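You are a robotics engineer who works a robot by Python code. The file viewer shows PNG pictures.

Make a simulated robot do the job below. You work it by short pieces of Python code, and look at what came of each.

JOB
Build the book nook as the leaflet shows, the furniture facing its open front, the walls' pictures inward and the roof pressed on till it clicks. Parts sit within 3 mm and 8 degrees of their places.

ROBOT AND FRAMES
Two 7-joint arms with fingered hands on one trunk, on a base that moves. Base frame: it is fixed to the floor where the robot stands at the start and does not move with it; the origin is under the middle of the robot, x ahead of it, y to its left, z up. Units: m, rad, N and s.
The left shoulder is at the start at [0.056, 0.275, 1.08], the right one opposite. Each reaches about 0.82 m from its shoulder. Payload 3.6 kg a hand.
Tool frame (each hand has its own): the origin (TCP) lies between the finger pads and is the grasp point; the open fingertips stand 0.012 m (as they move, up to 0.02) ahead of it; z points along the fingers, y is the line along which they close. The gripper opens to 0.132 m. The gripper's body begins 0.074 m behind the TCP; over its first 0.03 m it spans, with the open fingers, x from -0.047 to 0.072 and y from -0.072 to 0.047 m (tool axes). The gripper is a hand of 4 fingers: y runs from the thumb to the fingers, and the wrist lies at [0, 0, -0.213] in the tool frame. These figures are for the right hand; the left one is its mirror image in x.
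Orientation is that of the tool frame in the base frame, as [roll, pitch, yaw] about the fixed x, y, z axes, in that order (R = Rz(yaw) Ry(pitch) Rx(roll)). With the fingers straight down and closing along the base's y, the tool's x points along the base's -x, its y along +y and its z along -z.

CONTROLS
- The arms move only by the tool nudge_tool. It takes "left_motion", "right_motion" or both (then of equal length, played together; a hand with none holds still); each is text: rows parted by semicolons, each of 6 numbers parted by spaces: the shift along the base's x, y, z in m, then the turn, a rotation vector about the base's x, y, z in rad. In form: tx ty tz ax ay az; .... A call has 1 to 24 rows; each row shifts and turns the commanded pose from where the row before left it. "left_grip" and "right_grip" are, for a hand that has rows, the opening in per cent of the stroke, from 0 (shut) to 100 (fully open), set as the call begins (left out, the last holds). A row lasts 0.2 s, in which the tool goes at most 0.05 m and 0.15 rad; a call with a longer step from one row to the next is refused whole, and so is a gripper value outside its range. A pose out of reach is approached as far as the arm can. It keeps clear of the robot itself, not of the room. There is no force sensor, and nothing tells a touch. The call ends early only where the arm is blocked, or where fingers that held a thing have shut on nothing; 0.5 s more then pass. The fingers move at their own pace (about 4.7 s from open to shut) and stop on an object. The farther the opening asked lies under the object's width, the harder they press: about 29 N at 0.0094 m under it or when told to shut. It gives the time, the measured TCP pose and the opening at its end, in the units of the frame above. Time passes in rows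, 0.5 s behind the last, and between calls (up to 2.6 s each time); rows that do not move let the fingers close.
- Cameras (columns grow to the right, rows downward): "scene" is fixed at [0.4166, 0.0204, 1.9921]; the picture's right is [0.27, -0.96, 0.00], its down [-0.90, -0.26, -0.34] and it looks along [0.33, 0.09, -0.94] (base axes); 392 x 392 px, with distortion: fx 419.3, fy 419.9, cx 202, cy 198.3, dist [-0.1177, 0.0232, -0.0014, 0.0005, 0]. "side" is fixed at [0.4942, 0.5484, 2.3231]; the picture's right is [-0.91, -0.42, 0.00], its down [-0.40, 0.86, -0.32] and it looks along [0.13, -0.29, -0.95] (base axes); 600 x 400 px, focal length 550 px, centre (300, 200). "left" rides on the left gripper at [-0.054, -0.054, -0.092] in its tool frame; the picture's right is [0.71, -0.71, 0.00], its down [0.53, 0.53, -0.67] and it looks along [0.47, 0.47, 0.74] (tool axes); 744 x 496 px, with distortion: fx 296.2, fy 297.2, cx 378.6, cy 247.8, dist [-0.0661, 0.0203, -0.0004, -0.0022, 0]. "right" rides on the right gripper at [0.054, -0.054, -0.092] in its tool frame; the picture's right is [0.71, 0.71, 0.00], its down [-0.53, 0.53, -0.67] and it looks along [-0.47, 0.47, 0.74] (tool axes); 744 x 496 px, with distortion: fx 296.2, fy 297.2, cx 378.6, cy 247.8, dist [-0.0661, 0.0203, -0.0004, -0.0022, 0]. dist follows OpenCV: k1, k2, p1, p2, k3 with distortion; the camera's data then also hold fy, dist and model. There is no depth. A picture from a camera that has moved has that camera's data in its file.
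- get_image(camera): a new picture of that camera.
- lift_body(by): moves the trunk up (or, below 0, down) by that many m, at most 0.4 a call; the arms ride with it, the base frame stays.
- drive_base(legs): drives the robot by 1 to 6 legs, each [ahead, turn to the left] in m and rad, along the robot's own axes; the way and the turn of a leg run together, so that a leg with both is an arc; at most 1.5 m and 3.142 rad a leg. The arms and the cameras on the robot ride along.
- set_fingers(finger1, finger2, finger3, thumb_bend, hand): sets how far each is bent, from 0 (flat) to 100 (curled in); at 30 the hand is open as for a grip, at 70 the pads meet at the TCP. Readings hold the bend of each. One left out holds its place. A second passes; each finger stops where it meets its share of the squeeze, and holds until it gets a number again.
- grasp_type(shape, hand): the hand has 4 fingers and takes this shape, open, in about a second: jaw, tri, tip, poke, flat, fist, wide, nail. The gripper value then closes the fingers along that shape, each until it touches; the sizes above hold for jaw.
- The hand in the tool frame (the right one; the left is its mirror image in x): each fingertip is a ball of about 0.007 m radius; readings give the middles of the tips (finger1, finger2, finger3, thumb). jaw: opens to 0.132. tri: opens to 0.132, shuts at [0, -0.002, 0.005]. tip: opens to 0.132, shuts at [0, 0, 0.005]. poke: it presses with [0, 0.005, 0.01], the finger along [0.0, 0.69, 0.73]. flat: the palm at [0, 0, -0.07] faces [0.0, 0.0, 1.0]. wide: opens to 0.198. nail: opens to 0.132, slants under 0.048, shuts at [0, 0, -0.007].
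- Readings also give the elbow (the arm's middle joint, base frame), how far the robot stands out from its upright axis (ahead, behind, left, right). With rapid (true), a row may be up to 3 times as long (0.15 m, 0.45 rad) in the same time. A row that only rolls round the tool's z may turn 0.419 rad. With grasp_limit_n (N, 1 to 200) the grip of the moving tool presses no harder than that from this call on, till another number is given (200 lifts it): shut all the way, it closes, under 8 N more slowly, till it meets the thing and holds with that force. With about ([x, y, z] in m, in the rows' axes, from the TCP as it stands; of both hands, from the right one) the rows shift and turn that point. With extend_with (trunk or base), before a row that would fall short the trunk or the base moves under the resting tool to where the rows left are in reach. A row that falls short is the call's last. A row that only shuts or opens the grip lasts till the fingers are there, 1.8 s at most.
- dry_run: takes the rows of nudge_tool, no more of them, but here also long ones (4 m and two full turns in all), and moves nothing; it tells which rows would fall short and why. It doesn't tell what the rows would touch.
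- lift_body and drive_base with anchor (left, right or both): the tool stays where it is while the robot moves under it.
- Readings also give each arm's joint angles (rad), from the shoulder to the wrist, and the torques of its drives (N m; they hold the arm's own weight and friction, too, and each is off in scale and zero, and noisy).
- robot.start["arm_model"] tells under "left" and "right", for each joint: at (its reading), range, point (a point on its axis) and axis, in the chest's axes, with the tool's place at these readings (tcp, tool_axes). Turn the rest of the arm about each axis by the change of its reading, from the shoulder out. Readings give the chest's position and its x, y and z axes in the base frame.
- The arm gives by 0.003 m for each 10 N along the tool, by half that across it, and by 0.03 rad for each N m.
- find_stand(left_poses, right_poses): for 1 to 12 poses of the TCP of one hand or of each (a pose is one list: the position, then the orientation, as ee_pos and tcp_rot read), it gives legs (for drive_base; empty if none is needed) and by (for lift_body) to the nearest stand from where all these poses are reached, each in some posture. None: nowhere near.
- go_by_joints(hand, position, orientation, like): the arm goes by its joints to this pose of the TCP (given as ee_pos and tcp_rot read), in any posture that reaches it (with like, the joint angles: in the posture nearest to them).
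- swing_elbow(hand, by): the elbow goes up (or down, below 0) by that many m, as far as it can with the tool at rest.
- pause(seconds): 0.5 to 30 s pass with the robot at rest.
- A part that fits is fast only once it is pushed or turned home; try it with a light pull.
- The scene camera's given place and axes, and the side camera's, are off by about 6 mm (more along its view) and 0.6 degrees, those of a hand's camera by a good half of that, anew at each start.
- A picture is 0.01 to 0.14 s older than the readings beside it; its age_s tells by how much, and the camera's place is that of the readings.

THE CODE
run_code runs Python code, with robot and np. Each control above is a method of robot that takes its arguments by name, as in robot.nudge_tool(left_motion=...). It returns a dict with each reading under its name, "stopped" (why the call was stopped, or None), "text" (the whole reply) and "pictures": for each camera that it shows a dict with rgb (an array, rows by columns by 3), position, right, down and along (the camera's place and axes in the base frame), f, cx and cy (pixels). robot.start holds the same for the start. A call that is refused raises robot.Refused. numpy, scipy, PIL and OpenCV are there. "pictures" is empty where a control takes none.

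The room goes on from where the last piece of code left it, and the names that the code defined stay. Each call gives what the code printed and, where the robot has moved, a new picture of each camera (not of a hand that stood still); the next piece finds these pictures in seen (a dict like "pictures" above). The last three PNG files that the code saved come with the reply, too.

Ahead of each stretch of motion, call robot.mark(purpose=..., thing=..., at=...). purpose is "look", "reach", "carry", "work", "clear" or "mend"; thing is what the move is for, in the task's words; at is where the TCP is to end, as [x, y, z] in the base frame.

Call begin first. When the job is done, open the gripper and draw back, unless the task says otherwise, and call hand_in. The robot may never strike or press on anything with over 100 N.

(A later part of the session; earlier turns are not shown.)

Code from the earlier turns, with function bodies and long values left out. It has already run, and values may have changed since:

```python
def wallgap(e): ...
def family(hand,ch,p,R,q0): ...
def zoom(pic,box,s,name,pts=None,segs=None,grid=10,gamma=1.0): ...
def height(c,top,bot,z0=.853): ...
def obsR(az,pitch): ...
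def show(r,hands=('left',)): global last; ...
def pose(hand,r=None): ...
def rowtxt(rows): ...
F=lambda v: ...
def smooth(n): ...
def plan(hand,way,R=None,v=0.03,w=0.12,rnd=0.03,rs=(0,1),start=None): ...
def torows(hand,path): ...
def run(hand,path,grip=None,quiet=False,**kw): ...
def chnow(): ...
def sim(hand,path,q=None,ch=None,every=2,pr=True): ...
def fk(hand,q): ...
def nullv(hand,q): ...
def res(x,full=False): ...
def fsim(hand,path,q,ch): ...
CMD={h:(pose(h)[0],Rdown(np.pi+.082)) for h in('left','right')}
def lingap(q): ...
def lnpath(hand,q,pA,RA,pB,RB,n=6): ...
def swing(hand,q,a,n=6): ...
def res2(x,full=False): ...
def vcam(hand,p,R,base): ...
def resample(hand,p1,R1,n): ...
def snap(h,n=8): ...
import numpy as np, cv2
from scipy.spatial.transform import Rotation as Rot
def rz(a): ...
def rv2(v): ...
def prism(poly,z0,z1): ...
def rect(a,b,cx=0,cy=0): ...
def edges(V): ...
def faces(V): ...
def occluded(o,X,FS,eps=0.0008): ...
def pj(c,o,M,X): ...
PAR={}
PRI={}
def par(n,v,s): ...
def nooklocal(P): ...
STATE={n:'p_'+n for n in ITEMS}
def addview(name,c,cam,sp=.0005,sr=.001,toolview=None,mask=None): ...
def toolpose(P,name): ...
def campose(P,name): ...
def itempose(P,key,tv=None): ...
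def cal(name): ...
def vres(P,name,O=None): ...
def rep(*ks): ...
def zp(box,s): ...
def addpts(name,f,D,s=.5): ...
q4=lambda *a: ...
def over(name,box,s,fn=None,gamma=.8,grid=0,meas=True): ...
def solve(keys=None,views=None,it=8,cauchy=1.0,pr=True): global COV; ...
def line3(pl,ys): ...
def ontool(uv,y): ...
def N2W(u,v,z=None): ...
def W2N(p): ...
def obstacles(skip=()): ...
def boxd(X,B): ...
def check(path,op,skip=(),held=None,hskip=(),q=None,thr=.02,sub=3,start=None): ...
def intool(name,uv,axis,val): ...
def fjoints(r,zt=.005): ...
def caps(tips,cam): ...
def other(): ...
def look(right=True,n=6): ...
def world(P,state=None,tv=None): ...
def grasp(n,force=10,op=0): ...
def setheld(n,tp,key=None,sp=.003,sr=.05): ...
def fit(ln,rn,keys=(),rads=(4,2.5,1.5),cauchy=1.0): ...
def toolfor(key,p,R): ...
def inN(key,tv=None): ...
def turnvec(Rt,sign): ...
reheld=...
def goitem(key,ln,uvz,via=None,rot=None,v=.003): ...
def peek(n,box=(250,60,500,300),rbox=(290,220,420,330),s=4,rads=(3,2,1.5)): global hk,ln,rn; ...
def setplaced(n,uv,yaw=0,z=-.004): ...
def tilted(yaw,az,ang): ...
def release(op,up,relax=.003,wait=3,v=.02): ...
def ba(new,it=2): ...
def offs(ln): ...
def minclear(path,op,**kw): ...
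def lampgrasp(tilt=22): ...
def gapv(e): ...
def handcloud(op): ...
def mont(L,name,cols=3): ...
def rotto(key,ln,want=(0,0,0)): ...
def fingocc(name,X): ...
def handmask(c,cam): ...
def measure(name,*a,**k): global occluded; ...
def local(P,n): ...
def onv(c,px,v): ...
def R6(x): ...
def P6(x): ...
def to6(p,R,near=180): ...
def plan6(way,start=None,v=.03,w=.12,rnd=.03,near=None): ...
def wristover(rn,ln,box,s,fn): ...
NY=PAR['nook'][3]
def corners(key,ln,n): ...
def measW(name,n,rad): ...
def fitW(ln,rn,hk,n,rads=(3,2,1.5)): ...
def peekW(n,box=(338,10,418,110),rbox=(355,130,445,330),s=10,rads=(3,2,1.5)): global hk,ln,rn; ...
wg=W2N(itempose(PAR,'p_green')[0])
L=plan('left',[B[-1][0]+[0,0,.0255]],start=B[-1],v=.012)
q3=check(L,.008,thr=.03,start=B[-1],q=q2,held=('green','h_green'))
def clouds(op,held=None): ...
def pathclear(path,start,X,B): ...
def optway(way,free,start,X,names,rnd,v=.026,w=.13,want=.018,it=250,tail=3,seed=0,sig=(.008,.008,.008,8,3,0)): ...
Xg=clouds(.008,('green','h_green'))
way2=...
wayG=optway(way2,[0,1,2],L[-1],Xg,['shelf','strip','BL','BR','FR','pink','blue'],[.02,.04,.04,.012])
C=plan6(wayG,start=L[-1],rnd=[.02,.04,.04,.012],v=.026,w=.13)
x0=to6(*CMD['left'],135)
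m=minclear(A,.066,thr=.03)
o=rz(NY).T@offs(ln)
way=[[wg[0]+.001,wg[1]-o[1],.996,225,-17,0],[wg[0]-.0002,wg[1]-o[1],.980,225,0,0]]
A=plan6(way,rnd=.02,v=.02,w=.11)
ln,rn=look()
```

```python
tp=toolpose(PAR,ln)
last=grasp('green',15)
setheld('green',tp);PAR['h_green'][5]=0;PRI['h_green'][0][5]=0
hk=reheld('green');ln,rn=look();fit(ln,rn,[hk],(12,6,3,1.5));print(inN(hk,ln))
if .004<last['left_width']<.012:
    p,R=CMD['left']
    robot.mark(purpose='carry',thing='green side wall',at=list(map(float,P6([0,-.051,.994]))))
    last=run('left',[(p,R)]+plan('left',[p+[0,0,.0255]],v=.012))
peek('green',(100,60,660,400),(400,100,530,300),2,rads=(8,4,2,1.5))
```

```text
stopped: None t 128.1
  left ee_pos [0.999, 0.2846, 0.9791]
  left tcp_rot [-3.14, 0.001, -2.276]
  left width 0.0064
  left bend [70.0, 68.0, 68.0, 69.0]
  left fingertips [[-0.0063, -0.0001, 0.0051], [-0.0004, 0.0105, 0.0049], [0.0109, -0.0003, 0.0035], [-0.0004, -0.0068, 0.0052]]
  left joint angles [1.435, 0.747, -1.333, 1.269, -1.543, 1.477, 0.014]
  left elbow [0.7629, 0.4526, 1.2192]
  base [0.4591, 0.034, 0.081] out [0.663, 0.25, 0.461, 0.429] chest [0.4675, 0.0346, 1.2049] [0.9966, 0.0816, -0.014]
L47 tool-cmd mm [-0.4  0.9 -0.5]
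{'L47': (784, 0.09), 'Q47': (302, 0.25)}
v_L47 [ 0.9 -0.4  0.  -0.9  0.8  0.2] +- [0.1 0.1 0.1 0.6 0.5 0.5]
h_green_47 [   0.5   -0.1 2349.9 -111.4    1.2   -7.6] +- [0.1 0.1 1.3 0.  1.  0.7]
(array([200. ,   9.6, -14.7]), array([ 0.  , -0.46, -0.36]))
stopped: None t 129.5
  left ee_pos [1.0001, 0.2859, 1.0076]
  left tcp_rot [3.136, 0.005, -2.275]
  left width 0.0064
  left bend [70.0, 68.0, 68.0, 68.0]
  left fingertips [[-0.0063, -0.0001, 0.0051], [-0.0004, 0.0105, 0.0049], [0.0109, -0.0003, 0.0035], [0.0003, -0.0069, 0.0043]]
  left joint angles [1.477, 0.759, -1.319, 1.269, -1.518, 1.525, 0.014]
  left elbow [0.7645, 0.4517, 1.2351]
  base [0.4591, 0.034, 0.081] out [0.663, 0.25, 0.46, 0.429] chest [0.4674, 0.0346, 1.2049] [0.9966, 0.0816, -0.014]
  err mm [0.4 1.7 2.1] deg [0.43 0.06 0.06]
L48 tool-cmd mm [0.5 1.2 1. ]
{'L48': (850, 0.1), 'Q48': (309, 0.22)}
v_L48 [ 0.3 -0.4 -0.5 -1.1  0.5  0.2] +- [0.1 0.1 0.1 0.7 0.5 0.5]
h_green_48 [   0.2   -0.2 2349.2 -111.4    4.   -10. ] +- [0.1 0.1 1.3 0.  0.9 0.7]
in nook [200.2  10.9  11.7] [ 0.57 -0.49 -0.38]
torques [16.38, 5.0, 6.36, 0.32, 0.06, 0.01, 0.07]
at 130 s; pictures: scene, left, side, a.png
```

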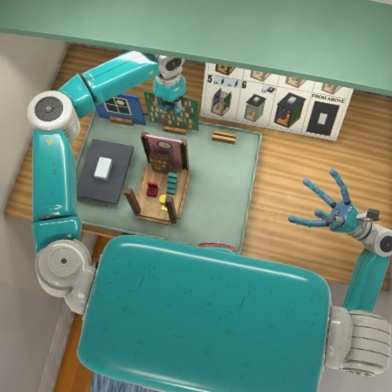

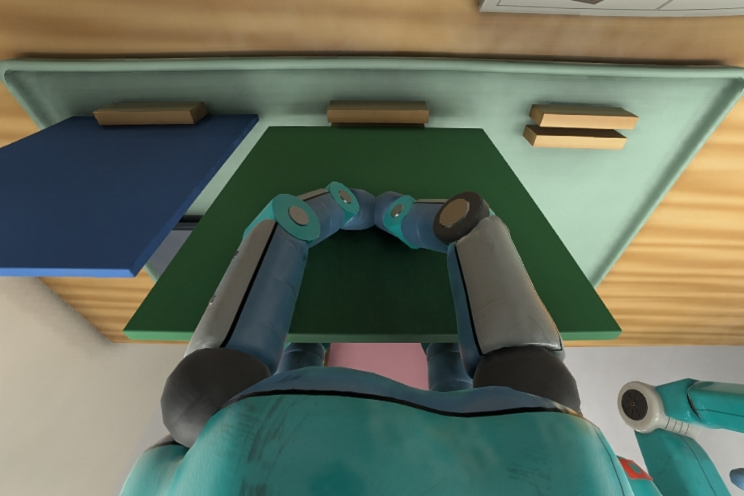

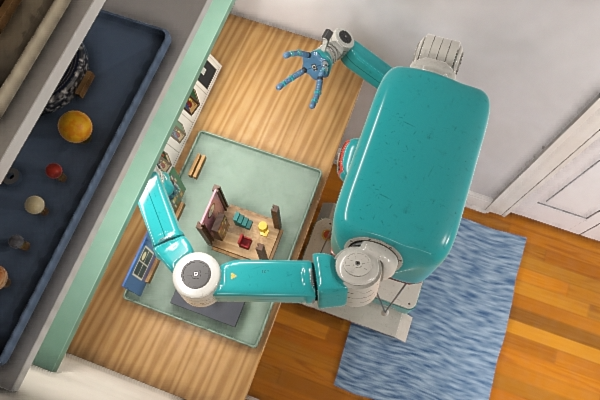

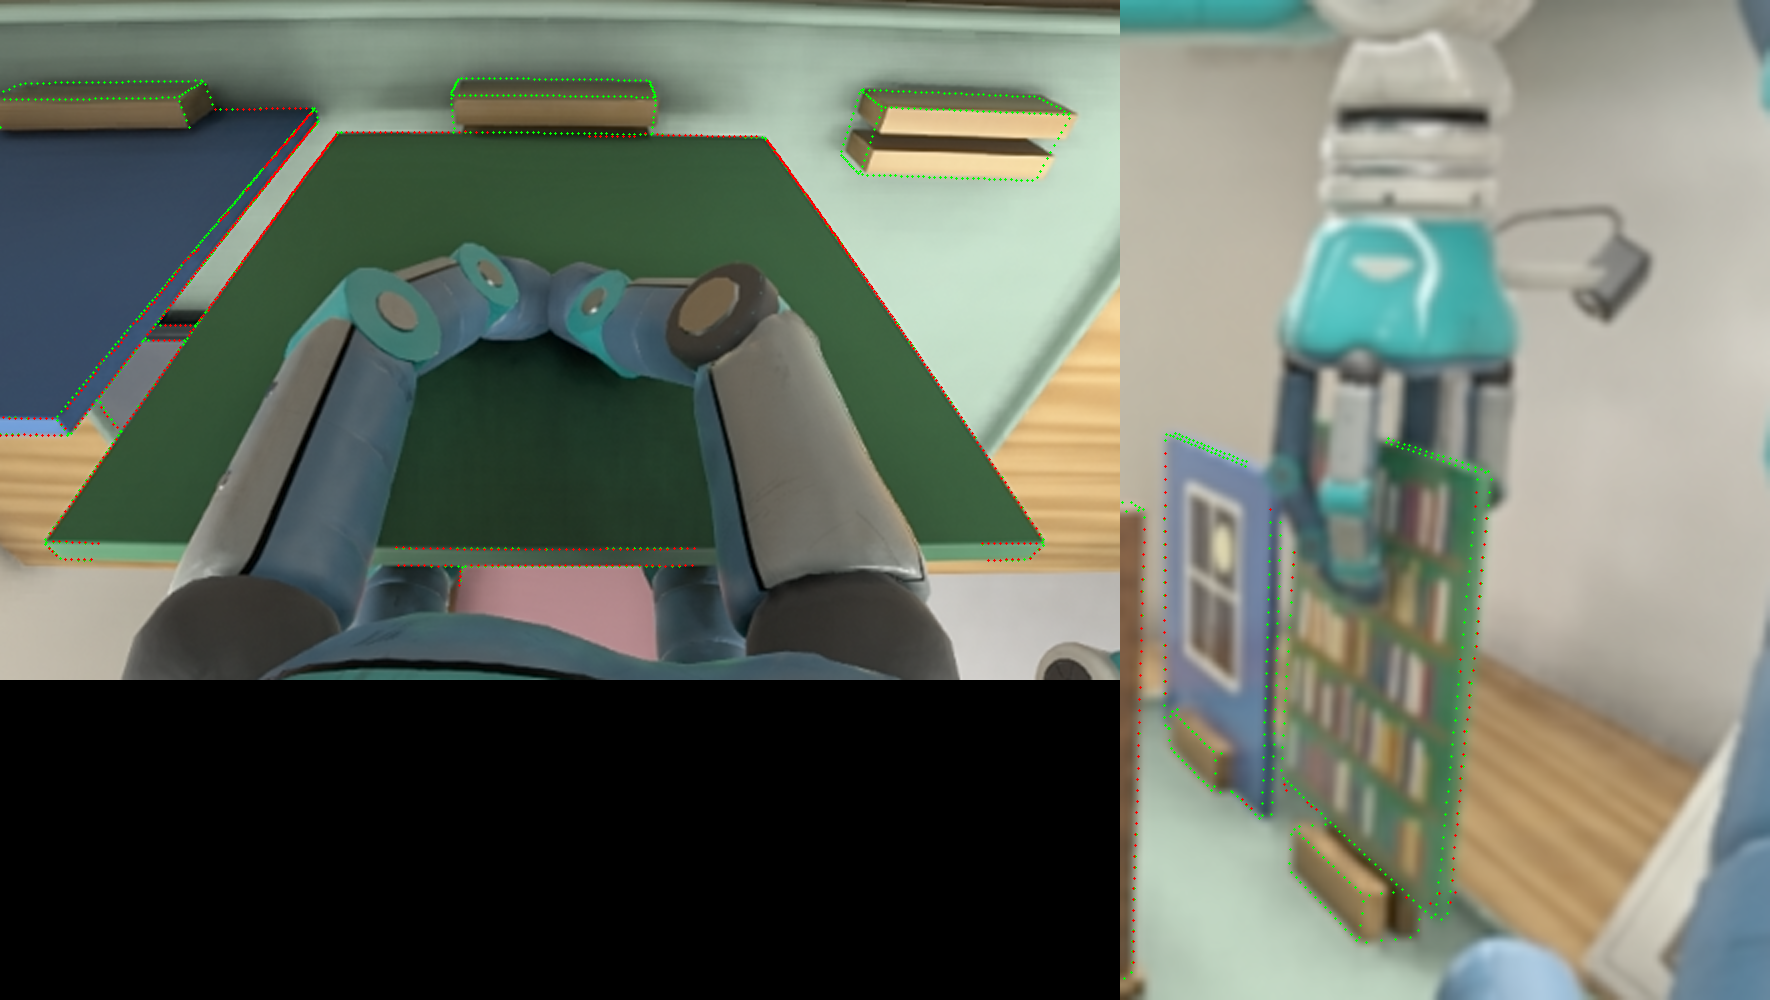

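```python
ba([ln]);rep('d_wall','cam_left',hk)
def inS(key,ln,yaw):
    p,R=itempose(PAR,key,ln);return (W2N(p)*1e3).round(2),np.degrees(Rot.from_matrix(rz(PAR['nook'][3]).T@R@rz(-yaw)).as_rotvec()).round(2)
def rotS(key,ln,yaw,want=(0,0,0)):
    R=rz(PAR['nook'][3]).T@itempose(PAR,key,ln)[1]@rz(-yaw);return Rot.from_matrix(rv2(np.radians(want))@R.T).as_rotvec()
NY=PAR['nook'][3]
pt,Rt=toolfor(hk,P6([0,-.051-.0008,PAR['nook'][2]+.1603+.005]),rz(NY-np.pi/2));xt=to6(pt,Rt,135);print(xt.round(4))
way=[[.184,.008,1.005,225,-9,0],[.135,-.012,1.061,204,-26,0],[.08,-.036,1.179,188,-27,0],xt+[0,0,.015,0,0,0],xt]
C=plan6(way,rnd=[.02,.04,.04,.012],v=.024,w=.12)
m=minclear(C,'now',held=('green',hk),thr=.03)
print(robot.dry_run(left_motion=rowtxt(torows('left',C)))['text'][:60])
```

```text
{'S0': (346, 0.25), 'D0': (387, 0.22), 'L0': (97, 0.29), 'L1': (951, 0.16), 'R6': (600, 0.27), 'L2': (1093, 0.2), 'L3': (791, 0.21), 'L4': (1702, 0.09), 'Q4': (471, 0.26), 'L5': (1698, 0.08), 'L8': (2252, 0.07), 'L9': (1482, 0.13), 'L11': (1837, 0.12), 'L15': (1988, 0.1), 'L16': (309, 0.26), 'L19': (819, 0.14), 'L23': (1051, 0.14), 'L25': (270, 0.11), 'L35': (1128, 0.14), 'L34': (2284, 0.06), 'L36': (1039, 0.11), 'L45': (471, 0.11), 'L46': (240, 0.15), 'L48': (851, 0.09)}
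d_wall [  4.8  93.7 146.8 158.6] +- [0.  0.1 0.2 0.1]
cam_left [ 2.1  1.  -1.3  2.5  0.7 -6. ] +- [0.1 0.1 0.3 0.3 0.3 0.7]
h_green_48 [   0.2   -0.2 2349.5 -111.4    3.9  -10. ] +- [0.1 0.1 1.5 0.4 1.  0.8]
[  0.0004  -0.0531   1.1596 135.3839   0.2228  -0.5741]
21 rows; q end [ 1.73  0.95 -1.12  2.02 -1.18  1.71 -0.87] max|q| [1.79 1.06 1.33 2.11 1.84 1.72 0.88] elbow [0.731 0.479 1.326]
    [('HELD', 'FR', 5.0, 20), ('HELD', 'BR', 5.0, 20), ('HELD', 'holder_green', 6.6, 0), ('HELD', 'pink', 7.4, 20), ('wrist', 'shelf', 8.1, 3), ('wrist', 'strip', 8.2, 2), ('forearm', 'strip', 12.5, 0), ('camera', 'shelf', 16.9, 9), ('forearm', 'shelf', 18.0, 0), ('HELD', 'blue', 18.7, 0), ('finger', 'BR', 21.5, 4), ('finger', 'pink', 22.3, 4), ('HELD', 'table', 26.4, 0)]
every row is in reach
left fingertips at the last pose, as n
at 130 s; pictures: scene, side
```

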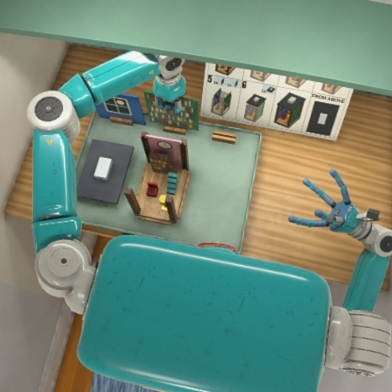

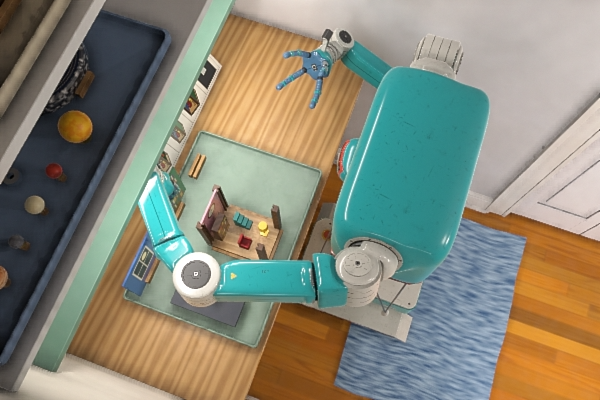

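```python
way[0]=[.170,.008,1.003,225,-13,0]
C=plan6(way,rnd=[.02,.04,.04,.012],v=.026,w=.12)
m=minclear(C,'now',held=('green',hk),thr=.03)
def peekS(n,yaw,rads=(4,2.5,1.5)):
    global hk,ln,rn
    hk=reheld(n);ln,rn=look();fit(ln,rn,[hk],rads);print('in nook',*inS(hk,ln,yaw),corners(hk,ln,n));print('torques',last['left_joint torques'])
    mont([over(ln,(235,95,305,155),9),over(ln,(450,95,520,155),9),over(rn,(280,150,420,230),4),over(ln,(100,0,660,360),1)],'a.png',2)
if m>4.5:
    last=run('left',C);peekS('green',-np.pi/2)
```

```text
21 rows; q end [ 1.73  0.96 -1.12  2.02 -1.18  1.7  -0.87] max|q| [1.8  1.06 1.34 2.11 1.85 1.72 0.88] elbow [0.73  0.479 1.326]
    [('HELD', 'FR', 5.0, 20), ('HELD', 'BR', 5.0, 20), ('HELD', 'holder_green', 5.9, 1), ('HELD', 'pink', 7.4, 20), ('forearm', 'strip', 12.7, 0), ('wrist', 'strip', 15.9, 2), ('camera', 'shelf', 16.8, 9), ('forearm', 'shelf', 18.1, 0), ('finger', 'BR', 18.3, 4), ('finger', 'pink', 18.5, 4), ('HELD', 'blue', 18.7, 0), ('wrist', 'shelf', 19.5, 3), ('HELD', 'table', 25.7, 1), ('finger', 'BL', 27.8, 4)]
stopped: None t 134.2
  left ee_pos [0.8068, 0.2059, 1.1594]
  left tcp_rot [3.132, -0.009, 2.444]
  left width 0.0064
  left bend [70.0, 68.0, 68.0, 68.0]
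  left fingertips [[-0.0063, -0.0001, 0.0051], [-0.0004, 0.0105, 0.0049], [0.0109, -0.0003, 0.0035], [0.0003, -0.0069, 0.0043]]
  left joint angles [1.744, 0.96, -1.134, 2.012, -1.173, 1.7, -0.878]
  left elbow [0.7253, 0.4777, 1.3316]
  base [0.4591, 0.034, 0.081] out [0.403, 0.25, 0.483, 0.429] chest [0.4667, 0.0333, 1.2041] [0.9966, 0.0816, -0.014]
  err mm [ 0.9  0.1 -0.2] deg [ 0.2  -0.23  0.05]
L49 tool-cmd mm [ 0.4  0.7 -0.3]
{'L49': (1139, 0.07), 'Q49': (383, 0.24)}
v_L49 [ 0.1  0.  -0.1  0.6  0.4  0.4] +- [0.1 0.1 0.1 0.5 0.5 0.6]
h_green_49 [  -0.2    0.1 2346.1 -111.5    4.3  -14. ] +- [0.1 0.1 1.6 0.  1.  0.7]
in nook [  1.03 -51.2  164.89] [-0.04 -0.24 -0.12] [[-72.36, -51.04, 164.58], [74.42, -51.35, 165.19]]
torques [12.45, 3.7, 5.93, -1.62, 0.09, 0.05, 0.06]
at 134 s; pictures: scene, left, side, a.png
```

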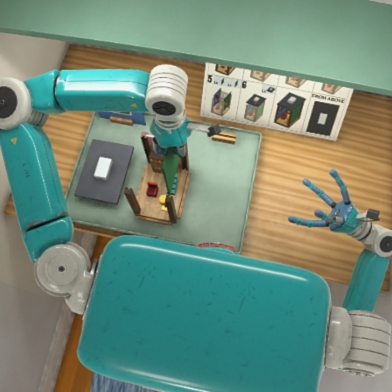

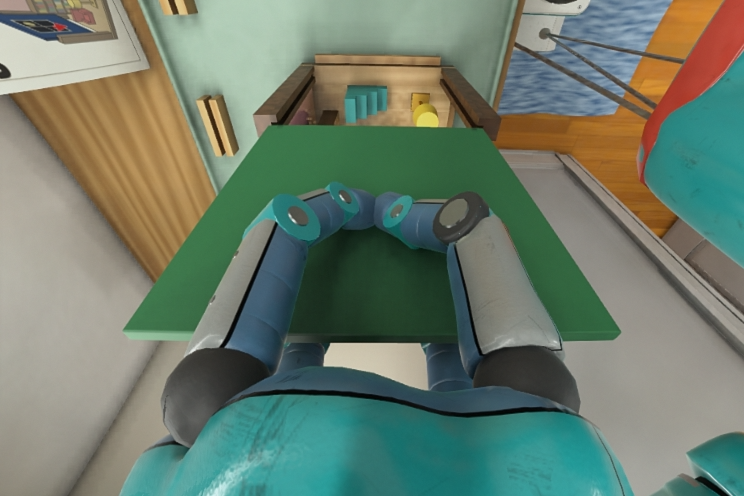

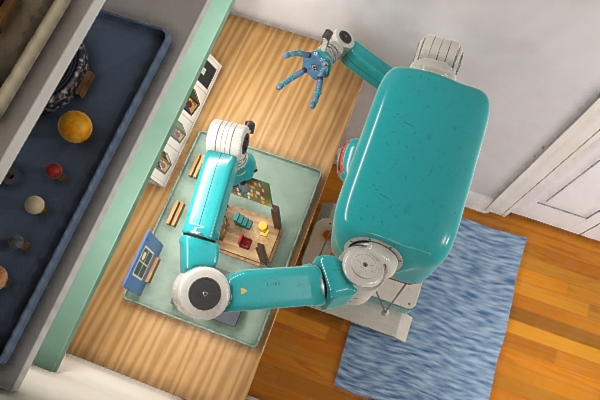

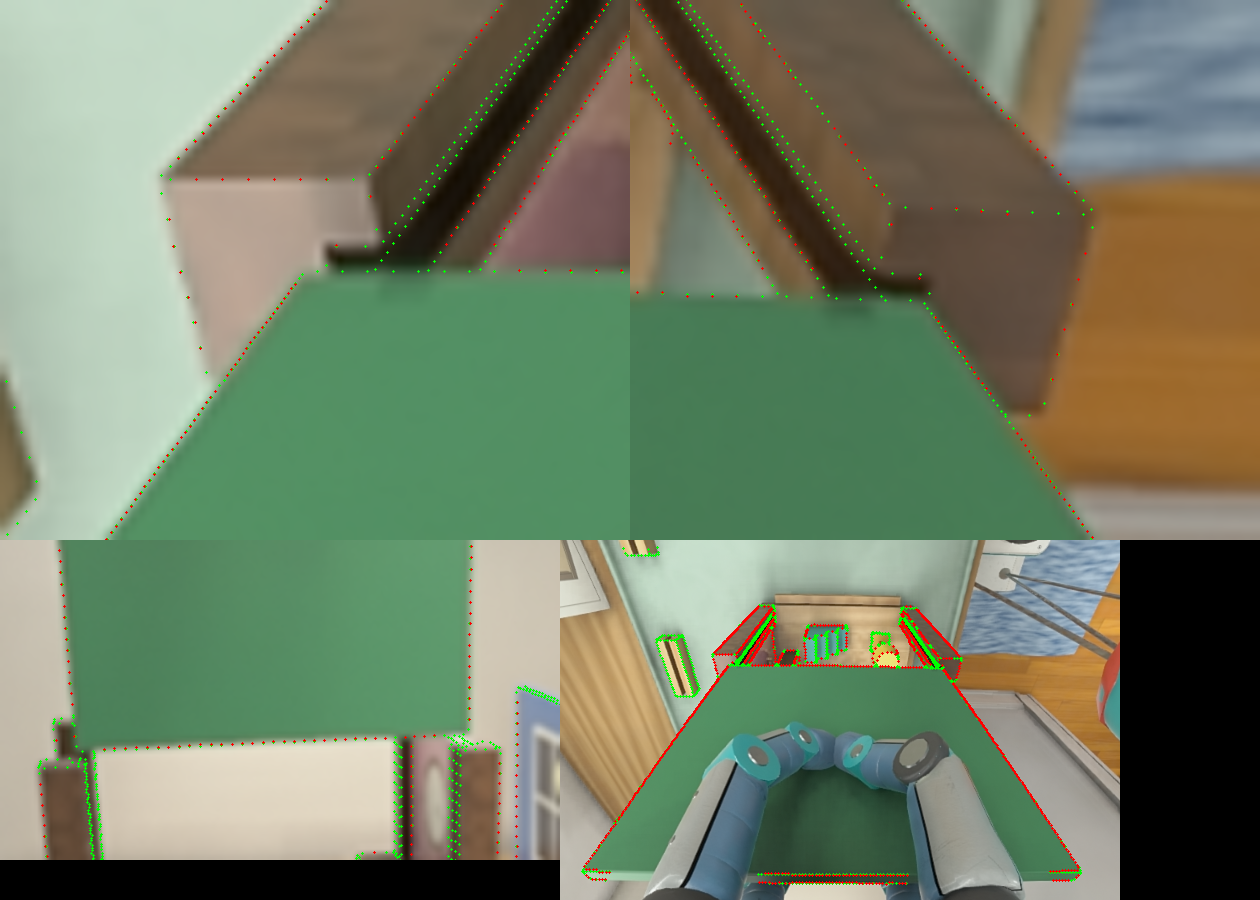

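```python
last=run('left',goitem(hk,ln,[0,-.0510,.1613],rot=rotS(hk,ln,-np.pi/2),v=.003))
peekS('green',-np.pi/2,(3,2,1.5))
```

```text
stopped: None t 135.1
  left ee_pos [0.807, 0.2065, 1.1556]
  left tcp_rot [3.138, -0.013, 2.447]
  left width 0.0058
  left bend [70.0, 68.0, 68.0, 69.0]
  left fingertips [[-0.0063, -0.0001, 0.0051], [-0.0004, 0.0105, 0.0049], [0.0109, -0.0003, 0.0035], [0.0003, -0.0069, 0.0043]]
  left joint angles [1.735, 0.958, -1.138, 2.014, -1.175, 1.695, -0.876]
  left elbow [0.73, 0.4793, 1.3274]
  base [0.4591, 0.034, 0.081] out [0.404, 0.25, 0.483, 0.429] chest [0.4668, 0.0333, 1.2042] [0.9966, 0.0816, -0.0141]
  err mm [ 1.6  0.7 -0.4] deg [ 0.06 -0.07  0.1 ]
L50 tool-cmd mm [ 0.9  0.6 -0.5]
{'L50': (1112, 0.08), 'Q50': (381, 0.23)}
v_L50 [-0.1 -0.4  0.2 -0.1  0.6  0.6] +- [0.1 0.1 0.1 0.5 0.5 0.6]
h_green_50 [   0.3    0.1 2347.2 -111.6    0.9  -10.6] +- [0.1 0.1 1.5 0.  1.  0.7]
in nook [ -0.56 -51.34 161.21] [0.08 0.44 0.11] [[-73.95, -51.49, 161.77], [72.83, -51.2, 160.64]]
torques [12.26, 2.98, 6.14, -1.52, 0.06, 0.02, 0.03]
at 135 s; pictures: scene, left, side, a.png
```

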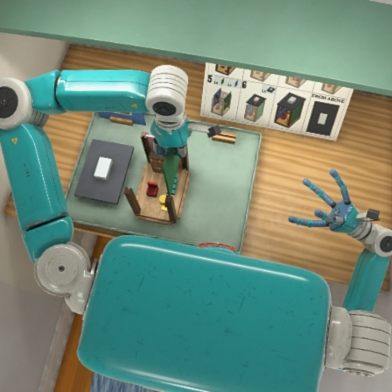

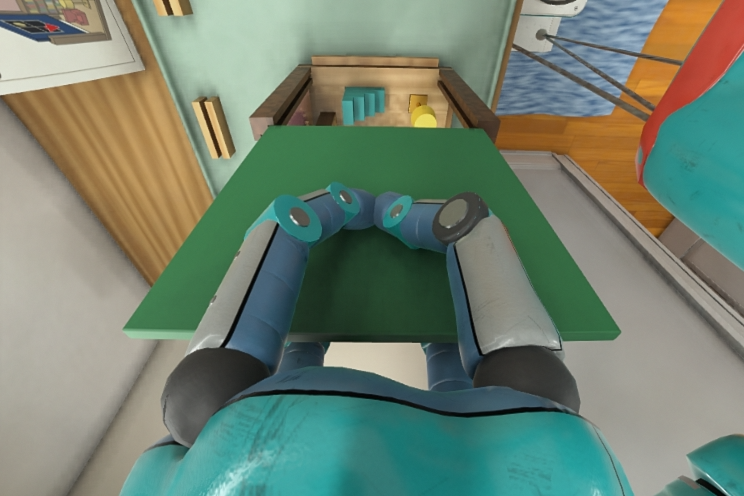

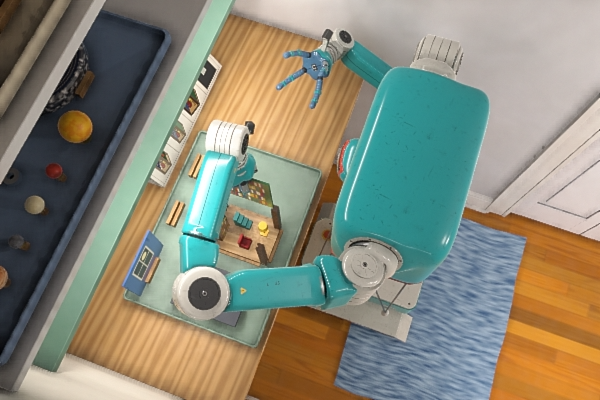

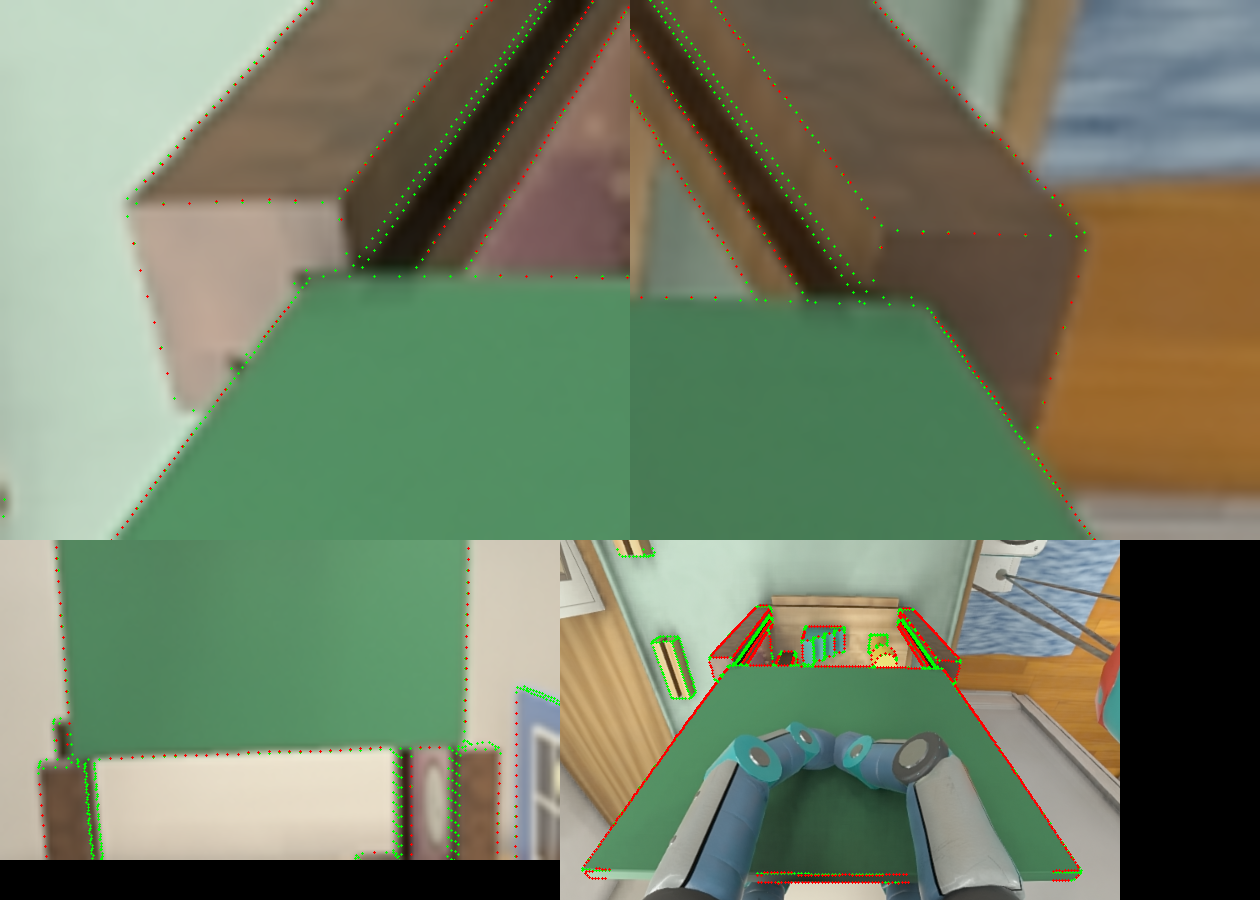

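```python
last=run('left',goitem(hk,ln,[-.0001,-.05095,.1565],via=.1611,rot=rotS(hk,ln,-np.pi/2,(.08,.25,0)),v=.003))
peekS('green',-np.pi/2,(3,2,1.5))
```

```text
stopped: None t 136.2
  left ee_pos [0.8058, 0.2063, 1.1516]
  left tcp_rot [3.132, -0.011, 2.448]
  left width 0.0061
  left bend [70.0, 68.0, 68.0, 68.0]
  left fingertips [[-0.0063, -0.0001, 0.0051], [-0.0004, 0.0105, 0.0049], [0.0109, -0.0003, 0.0035], [0.0003, -0.0069, 0.0043]]
  left joint angles [1.726, 0.96, -1.141, 2.026, -1.189, 1.688, -0.871]
  left elbow [0.7309, 0.4783, 1.3237]
  base [0.4591, 0.034, 0.081] out [0.403, 0.25, 0.484, 0.429] chest [0.4667, 0.0333, 1.2042] [0.9966, 0.0816, -0.014]
  err mm [0.4 0.1 0.3] deg [ 0.23 -0.19  0.27]
L51 tool-cmd mm [ 0.1  0.2 -0. ]
{'L51': (1103, 0.07), 'Q51': (374, 0.21)}
v_L51 [ 0.7  0.6 -0.2  0.5  0.1  0.4] +- [0.1 0.1 0.1 0.5 0.5 0.6]
h_green_51 [   0.1    0.4 2347.5 -111.5    0.8  -14.8] +- [0.1 0.1 1.5 0.  1.  0.7]
in nook [  0.45 -50.6  156.7 ] [-0.04 -0.    0.1 ] [[-72.94, -50.72, 156.7], [73.84, -50.47, 156.7]]
torques [11.64, 3.74, 6.03, -1.24, 0.05, -0.01, -0.02]
at 136 s; pictures: scene, left, side, a.png
```

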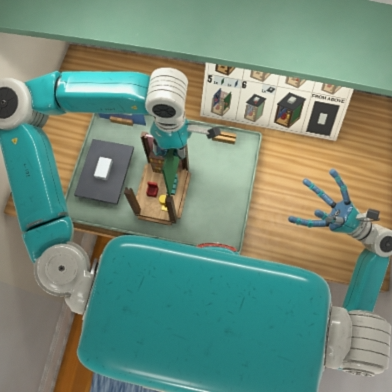

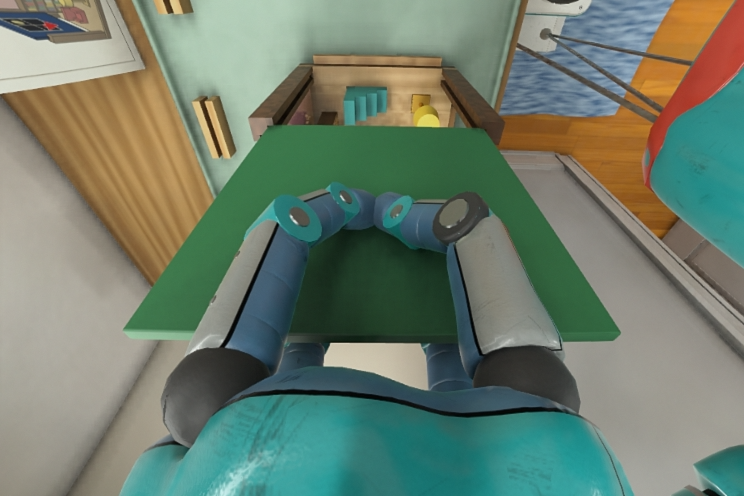

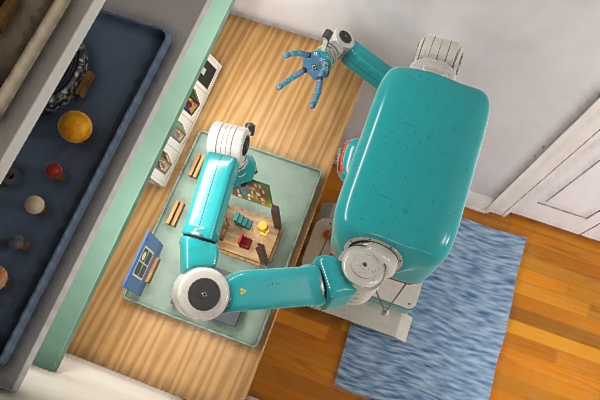

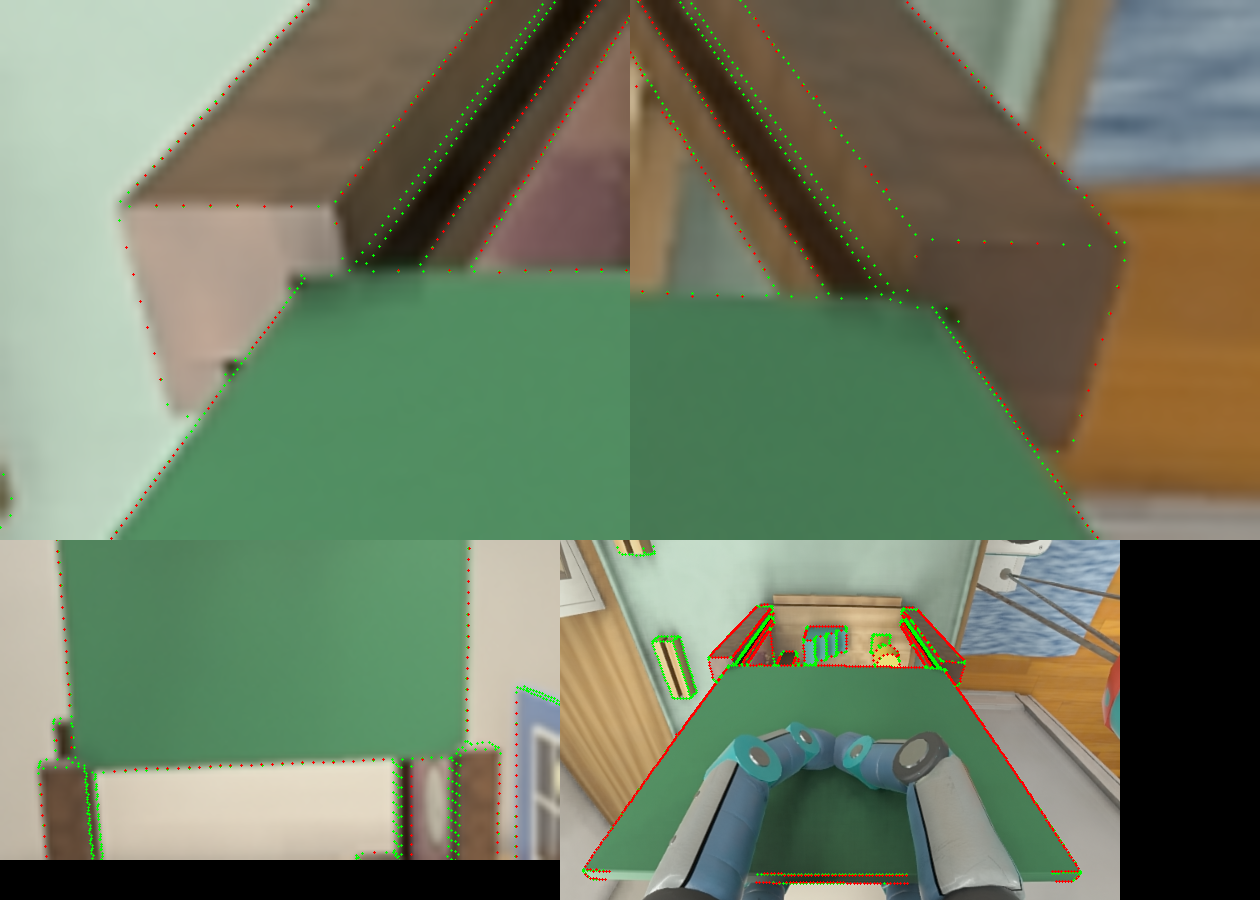

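```python
A=goitem(hk,ln,[0,-.0509,.002],v=.016);A+=plan('left',[A[-1][0]+[0,0,-.0045]],start=A[-1],v=.003)
m=minclear(A,'now',held=('green',hk),thr=.025,hskip=('FR','BR','floor','pink'))
if m>3:
    last=run('left',A)
    hk=reheld('green');ln,rn=look();fit(ln,rn,[hk]);print(inS(hk,ln,-np.pi/2),last['left_joint torques'])
    mont([over(ln,(100,60,660,400),2),over(rn,(280,130,430,330),5)],'a.png',2)
```

```text
14 rows; q end [ 1.45  0.89 -1.35  2.13 -1.57  1.47 -0.81] max|q| [1.71 0.96 1.35 2.14 1.57 1.68 0.87] elbow [0.745 0.485 1.238]
    [('HELD', 'stairs0', 10.3, 10), ('HELD', 'stairs1', 10.4, 9), ('HELD', 'stairs2', 10.4, 8), ('HELD', 'stairs3', 10.5, 7), ('HELD', 'table', 13.1, 13), ('HELD', 'lampshade', 13.7, 6), ('HELD', 'lamp', 17.2, 11), ('HELD', 'lampstem', 24.7, 8)]
stopped: None t 139.5
  left ee_pos [0.8069, 0.2044, 0.995]
  left tcp_rot [3.131, -0.007, 2.446]
  left width 0.006
  left bend [70.0, 68.0, 68.0, 68.0]
  left fingertips [[-0.0063, -0.0001, 0.0051], [-0.0004, 0.0105, 0.0049], [0.0109, -0.0003, 0.0035], [0.0003, -0.0069, 0.0043]]
  left joint angles [1.463, 0.885, -1.346, 2.135, -1.566, 1.471, -0.805]
  left elbow [0.7464, 0.4834, 1.2401]
  base [0.4591, 0.034, 0.081] out [0.403, 0.25, 0.489, 0.429] chest [0.4664, 0.0332, 1.2044] [0.9966, 0.0816, -0.0137]
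  err mm [ 1.9 -1.5  2.9] deg [ 0.12 -0.4   0.15]
L52 tool-cmd mm [ 1.7 -0.5  2.5]
{'L52': (1309, 0.06), 'Q52': (127, 0.14)}
v_L52 [-0.7  0.6  0.  -0.2  0.1  0.9] +- [0.  0.  0.  0.3 0.2 0.3]
h_green_52 [   0.5    0.4 2344.1 -111.3   -3.3   -9.8] +- [0.4 0.7 3.  0.5 2.3 4. ]
(array([  0.19, -51.44,   0.54]), array([ 0.13,  0.05, -0.09])) [11.11, 2.96, 3.98, 0.33, 0.01, -0.19, 0.04]
at 139 s; pictures: scene, left, side, a.png
```

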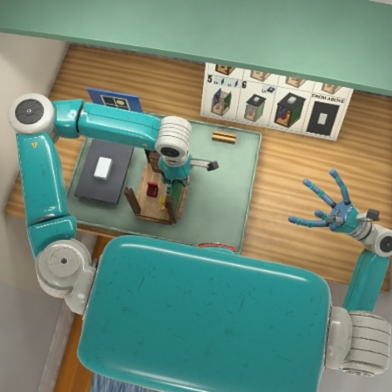

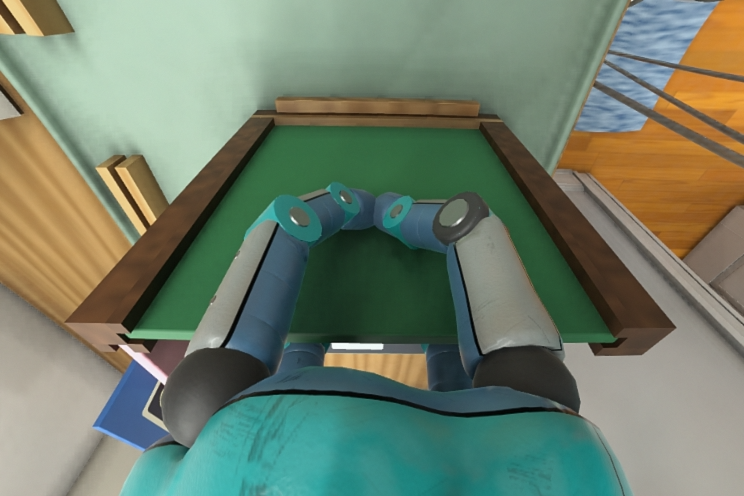

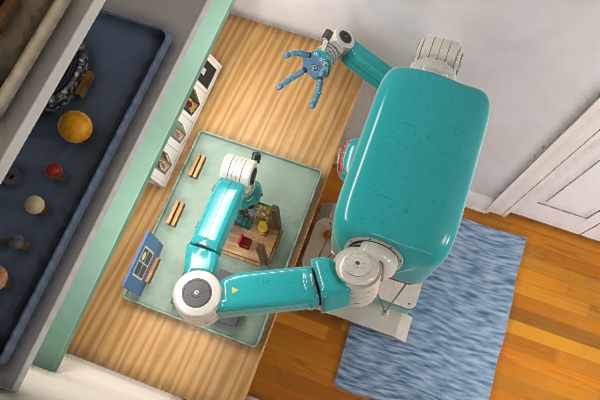

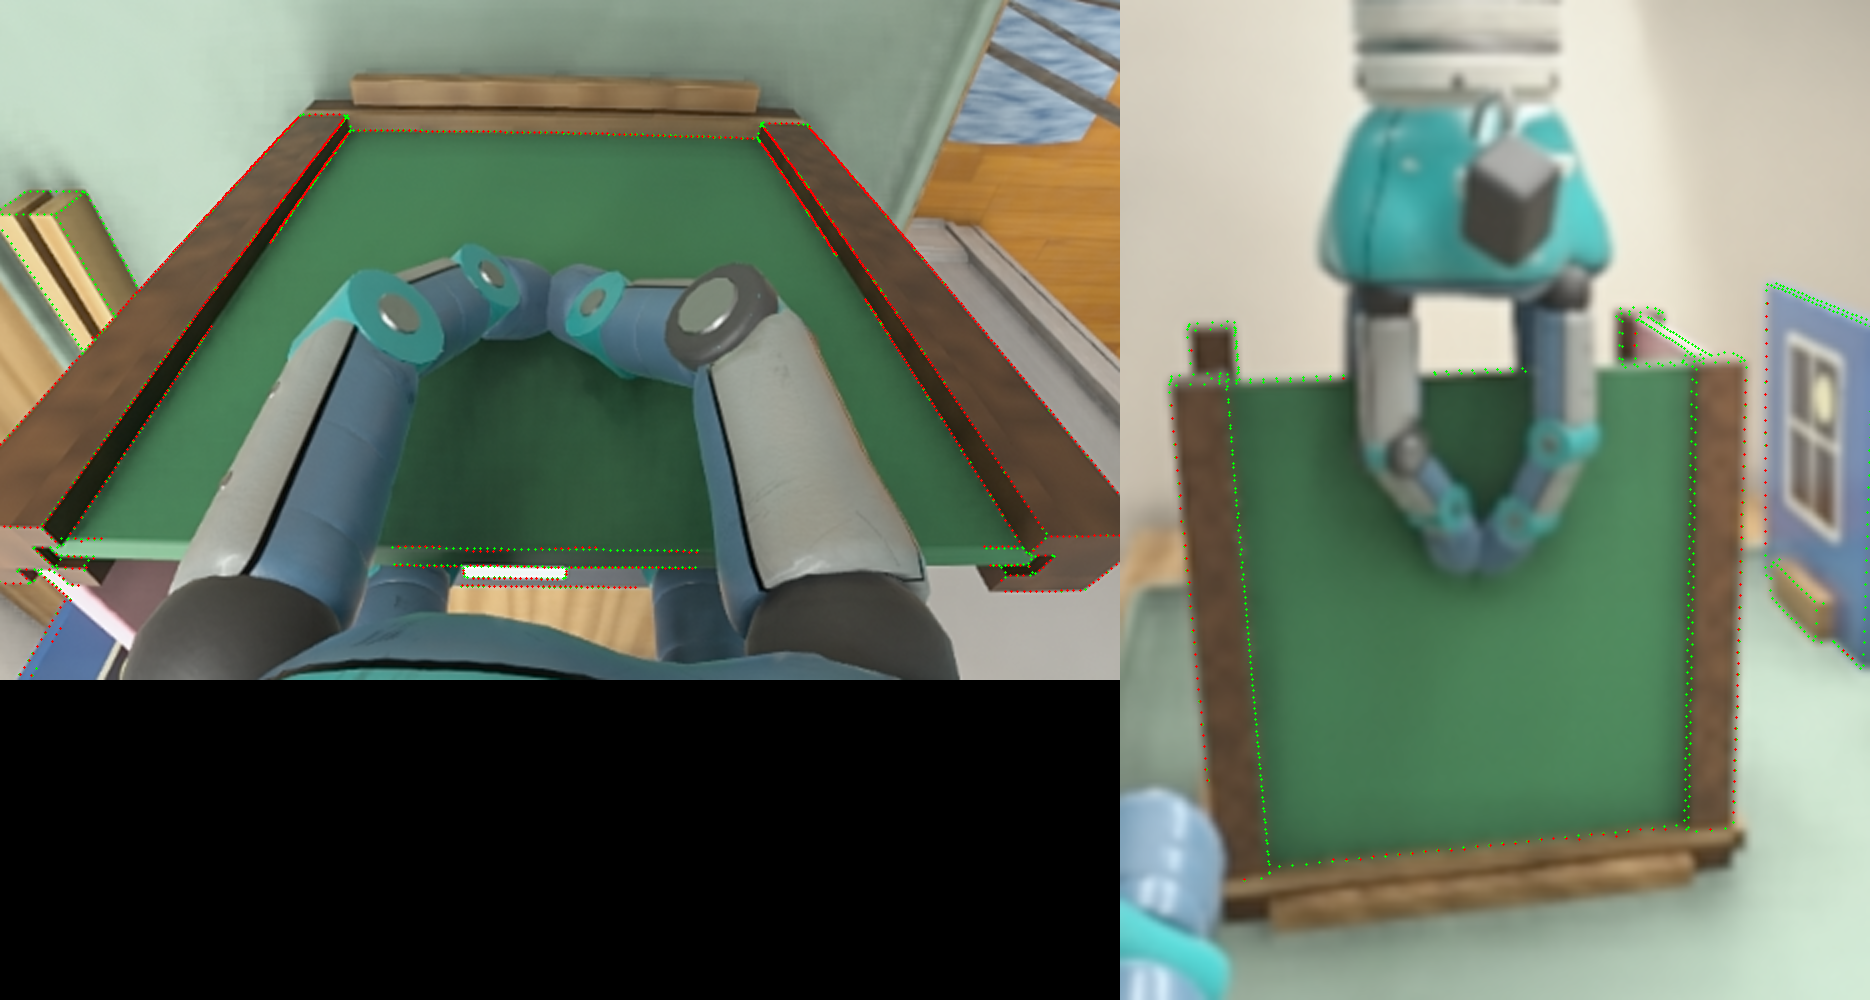

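```python
par('n_green',[0,-.051,-np.pi/2,.0005,0,0],np.array([.0006,.0003,.004,.001,.003,.003]));STATE['green']='n_green'
p,R=CMD['left'];s=(p+[0,0,.0035],R);x0=to6(*s,135);wb=W2N(itempose(PAR,'p_blue')[0]);print(x0,wb)
way=[np.r_[x0[:2],1.09,x0[3:]],[.135,.11,1.092,200,-22,0],[wb[0]-.006,wb[1],1.062,225,-31,0],[wb[0]-.004,wb[1],1.030,225,-27,0]]
A=[s]*3+plan6(way,start=s,rnd=[.03,.05,.015],v=.028,w=.14);q1=check(A,.066,thr=.05)
B=plan6([[wb[0]+.0005,wb[1],.996,225,-17,0],[wb[0]-.0004,wb[1],.9795,225,0,0]],start=A[-1],rnd=.02,v=.02,w=.11);q2=check(B,.066,thr=.05,start=A[-1],q=q1)
setheld('blue',B[-1]);PAR['h_blue'][[0,1,5]]=0;PAR['h_blue'][3]=-.1114
L=plan('left',[B[-1][0]+[0,0,.0255]],start=B[-1],v=.012);q3=check(L,.008,thr=.03,start=B[-1],q=q2,held=('blue','h_blue'))
way2=[[.170,.175,1.003,225,-13,0],[.11,.16,1.06,250,-18,0],[.04,.12,1.178,295,-6,0],[0,.051,1.175,315,0,0],[0,.051,1.159,315,0,0]]
C=plan6(way2,start=L[-1],rnd=[.02,.04,.04,.012],v=.026)
q4_=check(C,.008,thr=.05,start=L[-1],q=q3,held=('blue','h_blue'))
D=plan6([[0,.051,.994,315,0,0]],start=C[-1],v=.016)
q5_=check(D,.008,thr=.05,start=C[-1],q=q4_)
STATE['blue']='p_blue'
o=sim('left',A+B+L+C+D,pr=False);print([round(float(gapv(x[1][3])),3) for x in o])
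```

```text
[ -0.0005  -0.0529   0.9956 135.393    0.2697  -0.6227] [ 0.2     0.1748 -0.0157]
21 rows; q end [ 1.29  1.35 -1.27  1.78 -1.81  1.1   0.02] max|q| [1.61 1.39 1.34 2.14 1.82 1.58 0.83] elbow [0.637 0.584 1.253]
    [('finger', 'blue', 12.9, 19), ('finger', 'green', 16.3, 0), ('finger', 'case', 18.5, 0), ('wrist', 'shelf', 18.7, 18), ('elbow', 'wallL', 22.3, 18), ('body', 'green', 24.2, 0), ('finger', 'BL', 26.1, 13), ('finger', 'pink', 28.3, 0), ('finger', 'lampshade', 30.1, 0), ('wrist', 'strip', 32.3, 19), ('finger', 'FR', 32.5, 0), ('finger', 'BR', 33.7, 0), ('body', 'BR', 33.9, 0), ('body', 'FR', 34.0, 0), ('body', 'shelf', 38.1, 16), ('body', 'pink', 39.6, 0), ('camera', 'strip', 46.2, 15), ('finger', 'stairs3', 46.2, 0), ('body', 'strip', 48.7, 17), ('forearm', 'shelf', 49.7, 19)]
6 rows; q end [ 1.35  1.04 -1.34  1.24 -1.49  1.44 -0.32] max|q| [1.35 1.32 1.34 1.74 1.78 1.44 0.32] elbow [0.71  0.529 1.227]
    [('finger', 'blue', 12.4, 1), ('wrist', 'shelf', 23.7, 0), ('body', 'blue', 26.8, 5), ('wrist', 'strip', 27.0, 1), ('elbow', 'wallL', 28.8, 0), ('forearm', 'strip', 33.7, 4), ('forearm', 'shelf', 37.6, 3)]
4 rows; q end [ 1.39  1.06 -1.33  1.24 -1.47  1.49 -0.32] max|q| [1.39 1.06 1.34 1.24 1.49 1.49 0.32] elbow [0.709 0.529 1.239]
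    [('HELD', 'holder_blue', -9.1, 1), ('HELD', 'table', 2.4, 0), ('forearm', 'strip', 12.8, 3), ('wrist', 'strip', 18.0, 3), ('forearm', 'shelf', 18.0, 3), ('wrist', 'shelf', 25.0, 3)]
18 rows; q end [ 1.71  1.32 -1.2   2.12 -1.13  1.66  1.98] max|q| [1.73 1.49 1.32 2.12 1.64 1.7  1.98] elbow [0.648 0.555 1.334]
    [('HELD', 'FL', 4.4, 17), ('HELD', 'BL', 4.4, 17), ('HELD', 'holder_blue', 5.9, 1), ('HELD', 'pink', 6.6, 17), ('forearm', 'strip', 12.9, 0), ('elbow', 'wallL', 14.1, 6), ('wrist', 'strip', 17.5, 2), ('forearm', 'shelf', 18.5, 0), ('wrist', 'shelf', 20.4, 3), ('HELD', 'table', 25.9, 1), ('HELD', 'roof', 43.9, 5), ('camera', 'shelf', 44.8, 10), ('forearm', 'wallL', 45.2, 6)]
12 rows; q end [ 1.41  1.24 -1.39  2.24 -1.54  1.38  2.07] max|q| [1.7  1.32 1.39 2.24 1.54 1.65 2.07] elbow [0.668 0.563 1.261]
    [('finger', 'case', 31.1, 11), ('body', 'BL', 34.5, 11), ('body', 'FL', 34.5, 11), ('finger', 'pink', 36.6, 11), ('finger', 'FL', 36.7, 10), ('finger', 'BL', 36.7, 10), ('body', 'pink', 39.7, 11)]
[0.142, 0.142, 0.142, 0.141, 0.141, 0.141, 0.138, 0.123, 0.109, 0.096, 0.084, 0.073, 0.063, 0.055, 0.047, 0.041, 0.036, 0.031, 0.029, 0.032, 0.034, 0.038, 0.047, 0.06, 0.074, 0.088, 0.095, 0.095, 0.095, 0.094, 0.094, 0.082, 0.062, 0.042, 0.034, 0.027, 0.022, 0.021, 0.021, 0.023, 0.025, 0.028, 0.031, 0.035, 0.041, 0.048, 0.058, 0.065, 0.064, 0.063, 0.062, 0.06, 0.059, 0.058, 0.057, 0.057, 0.057, 0.057, 0.057, 0.057, 0.058]
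at 139 s; pictures: none, as the robot has not moved
```

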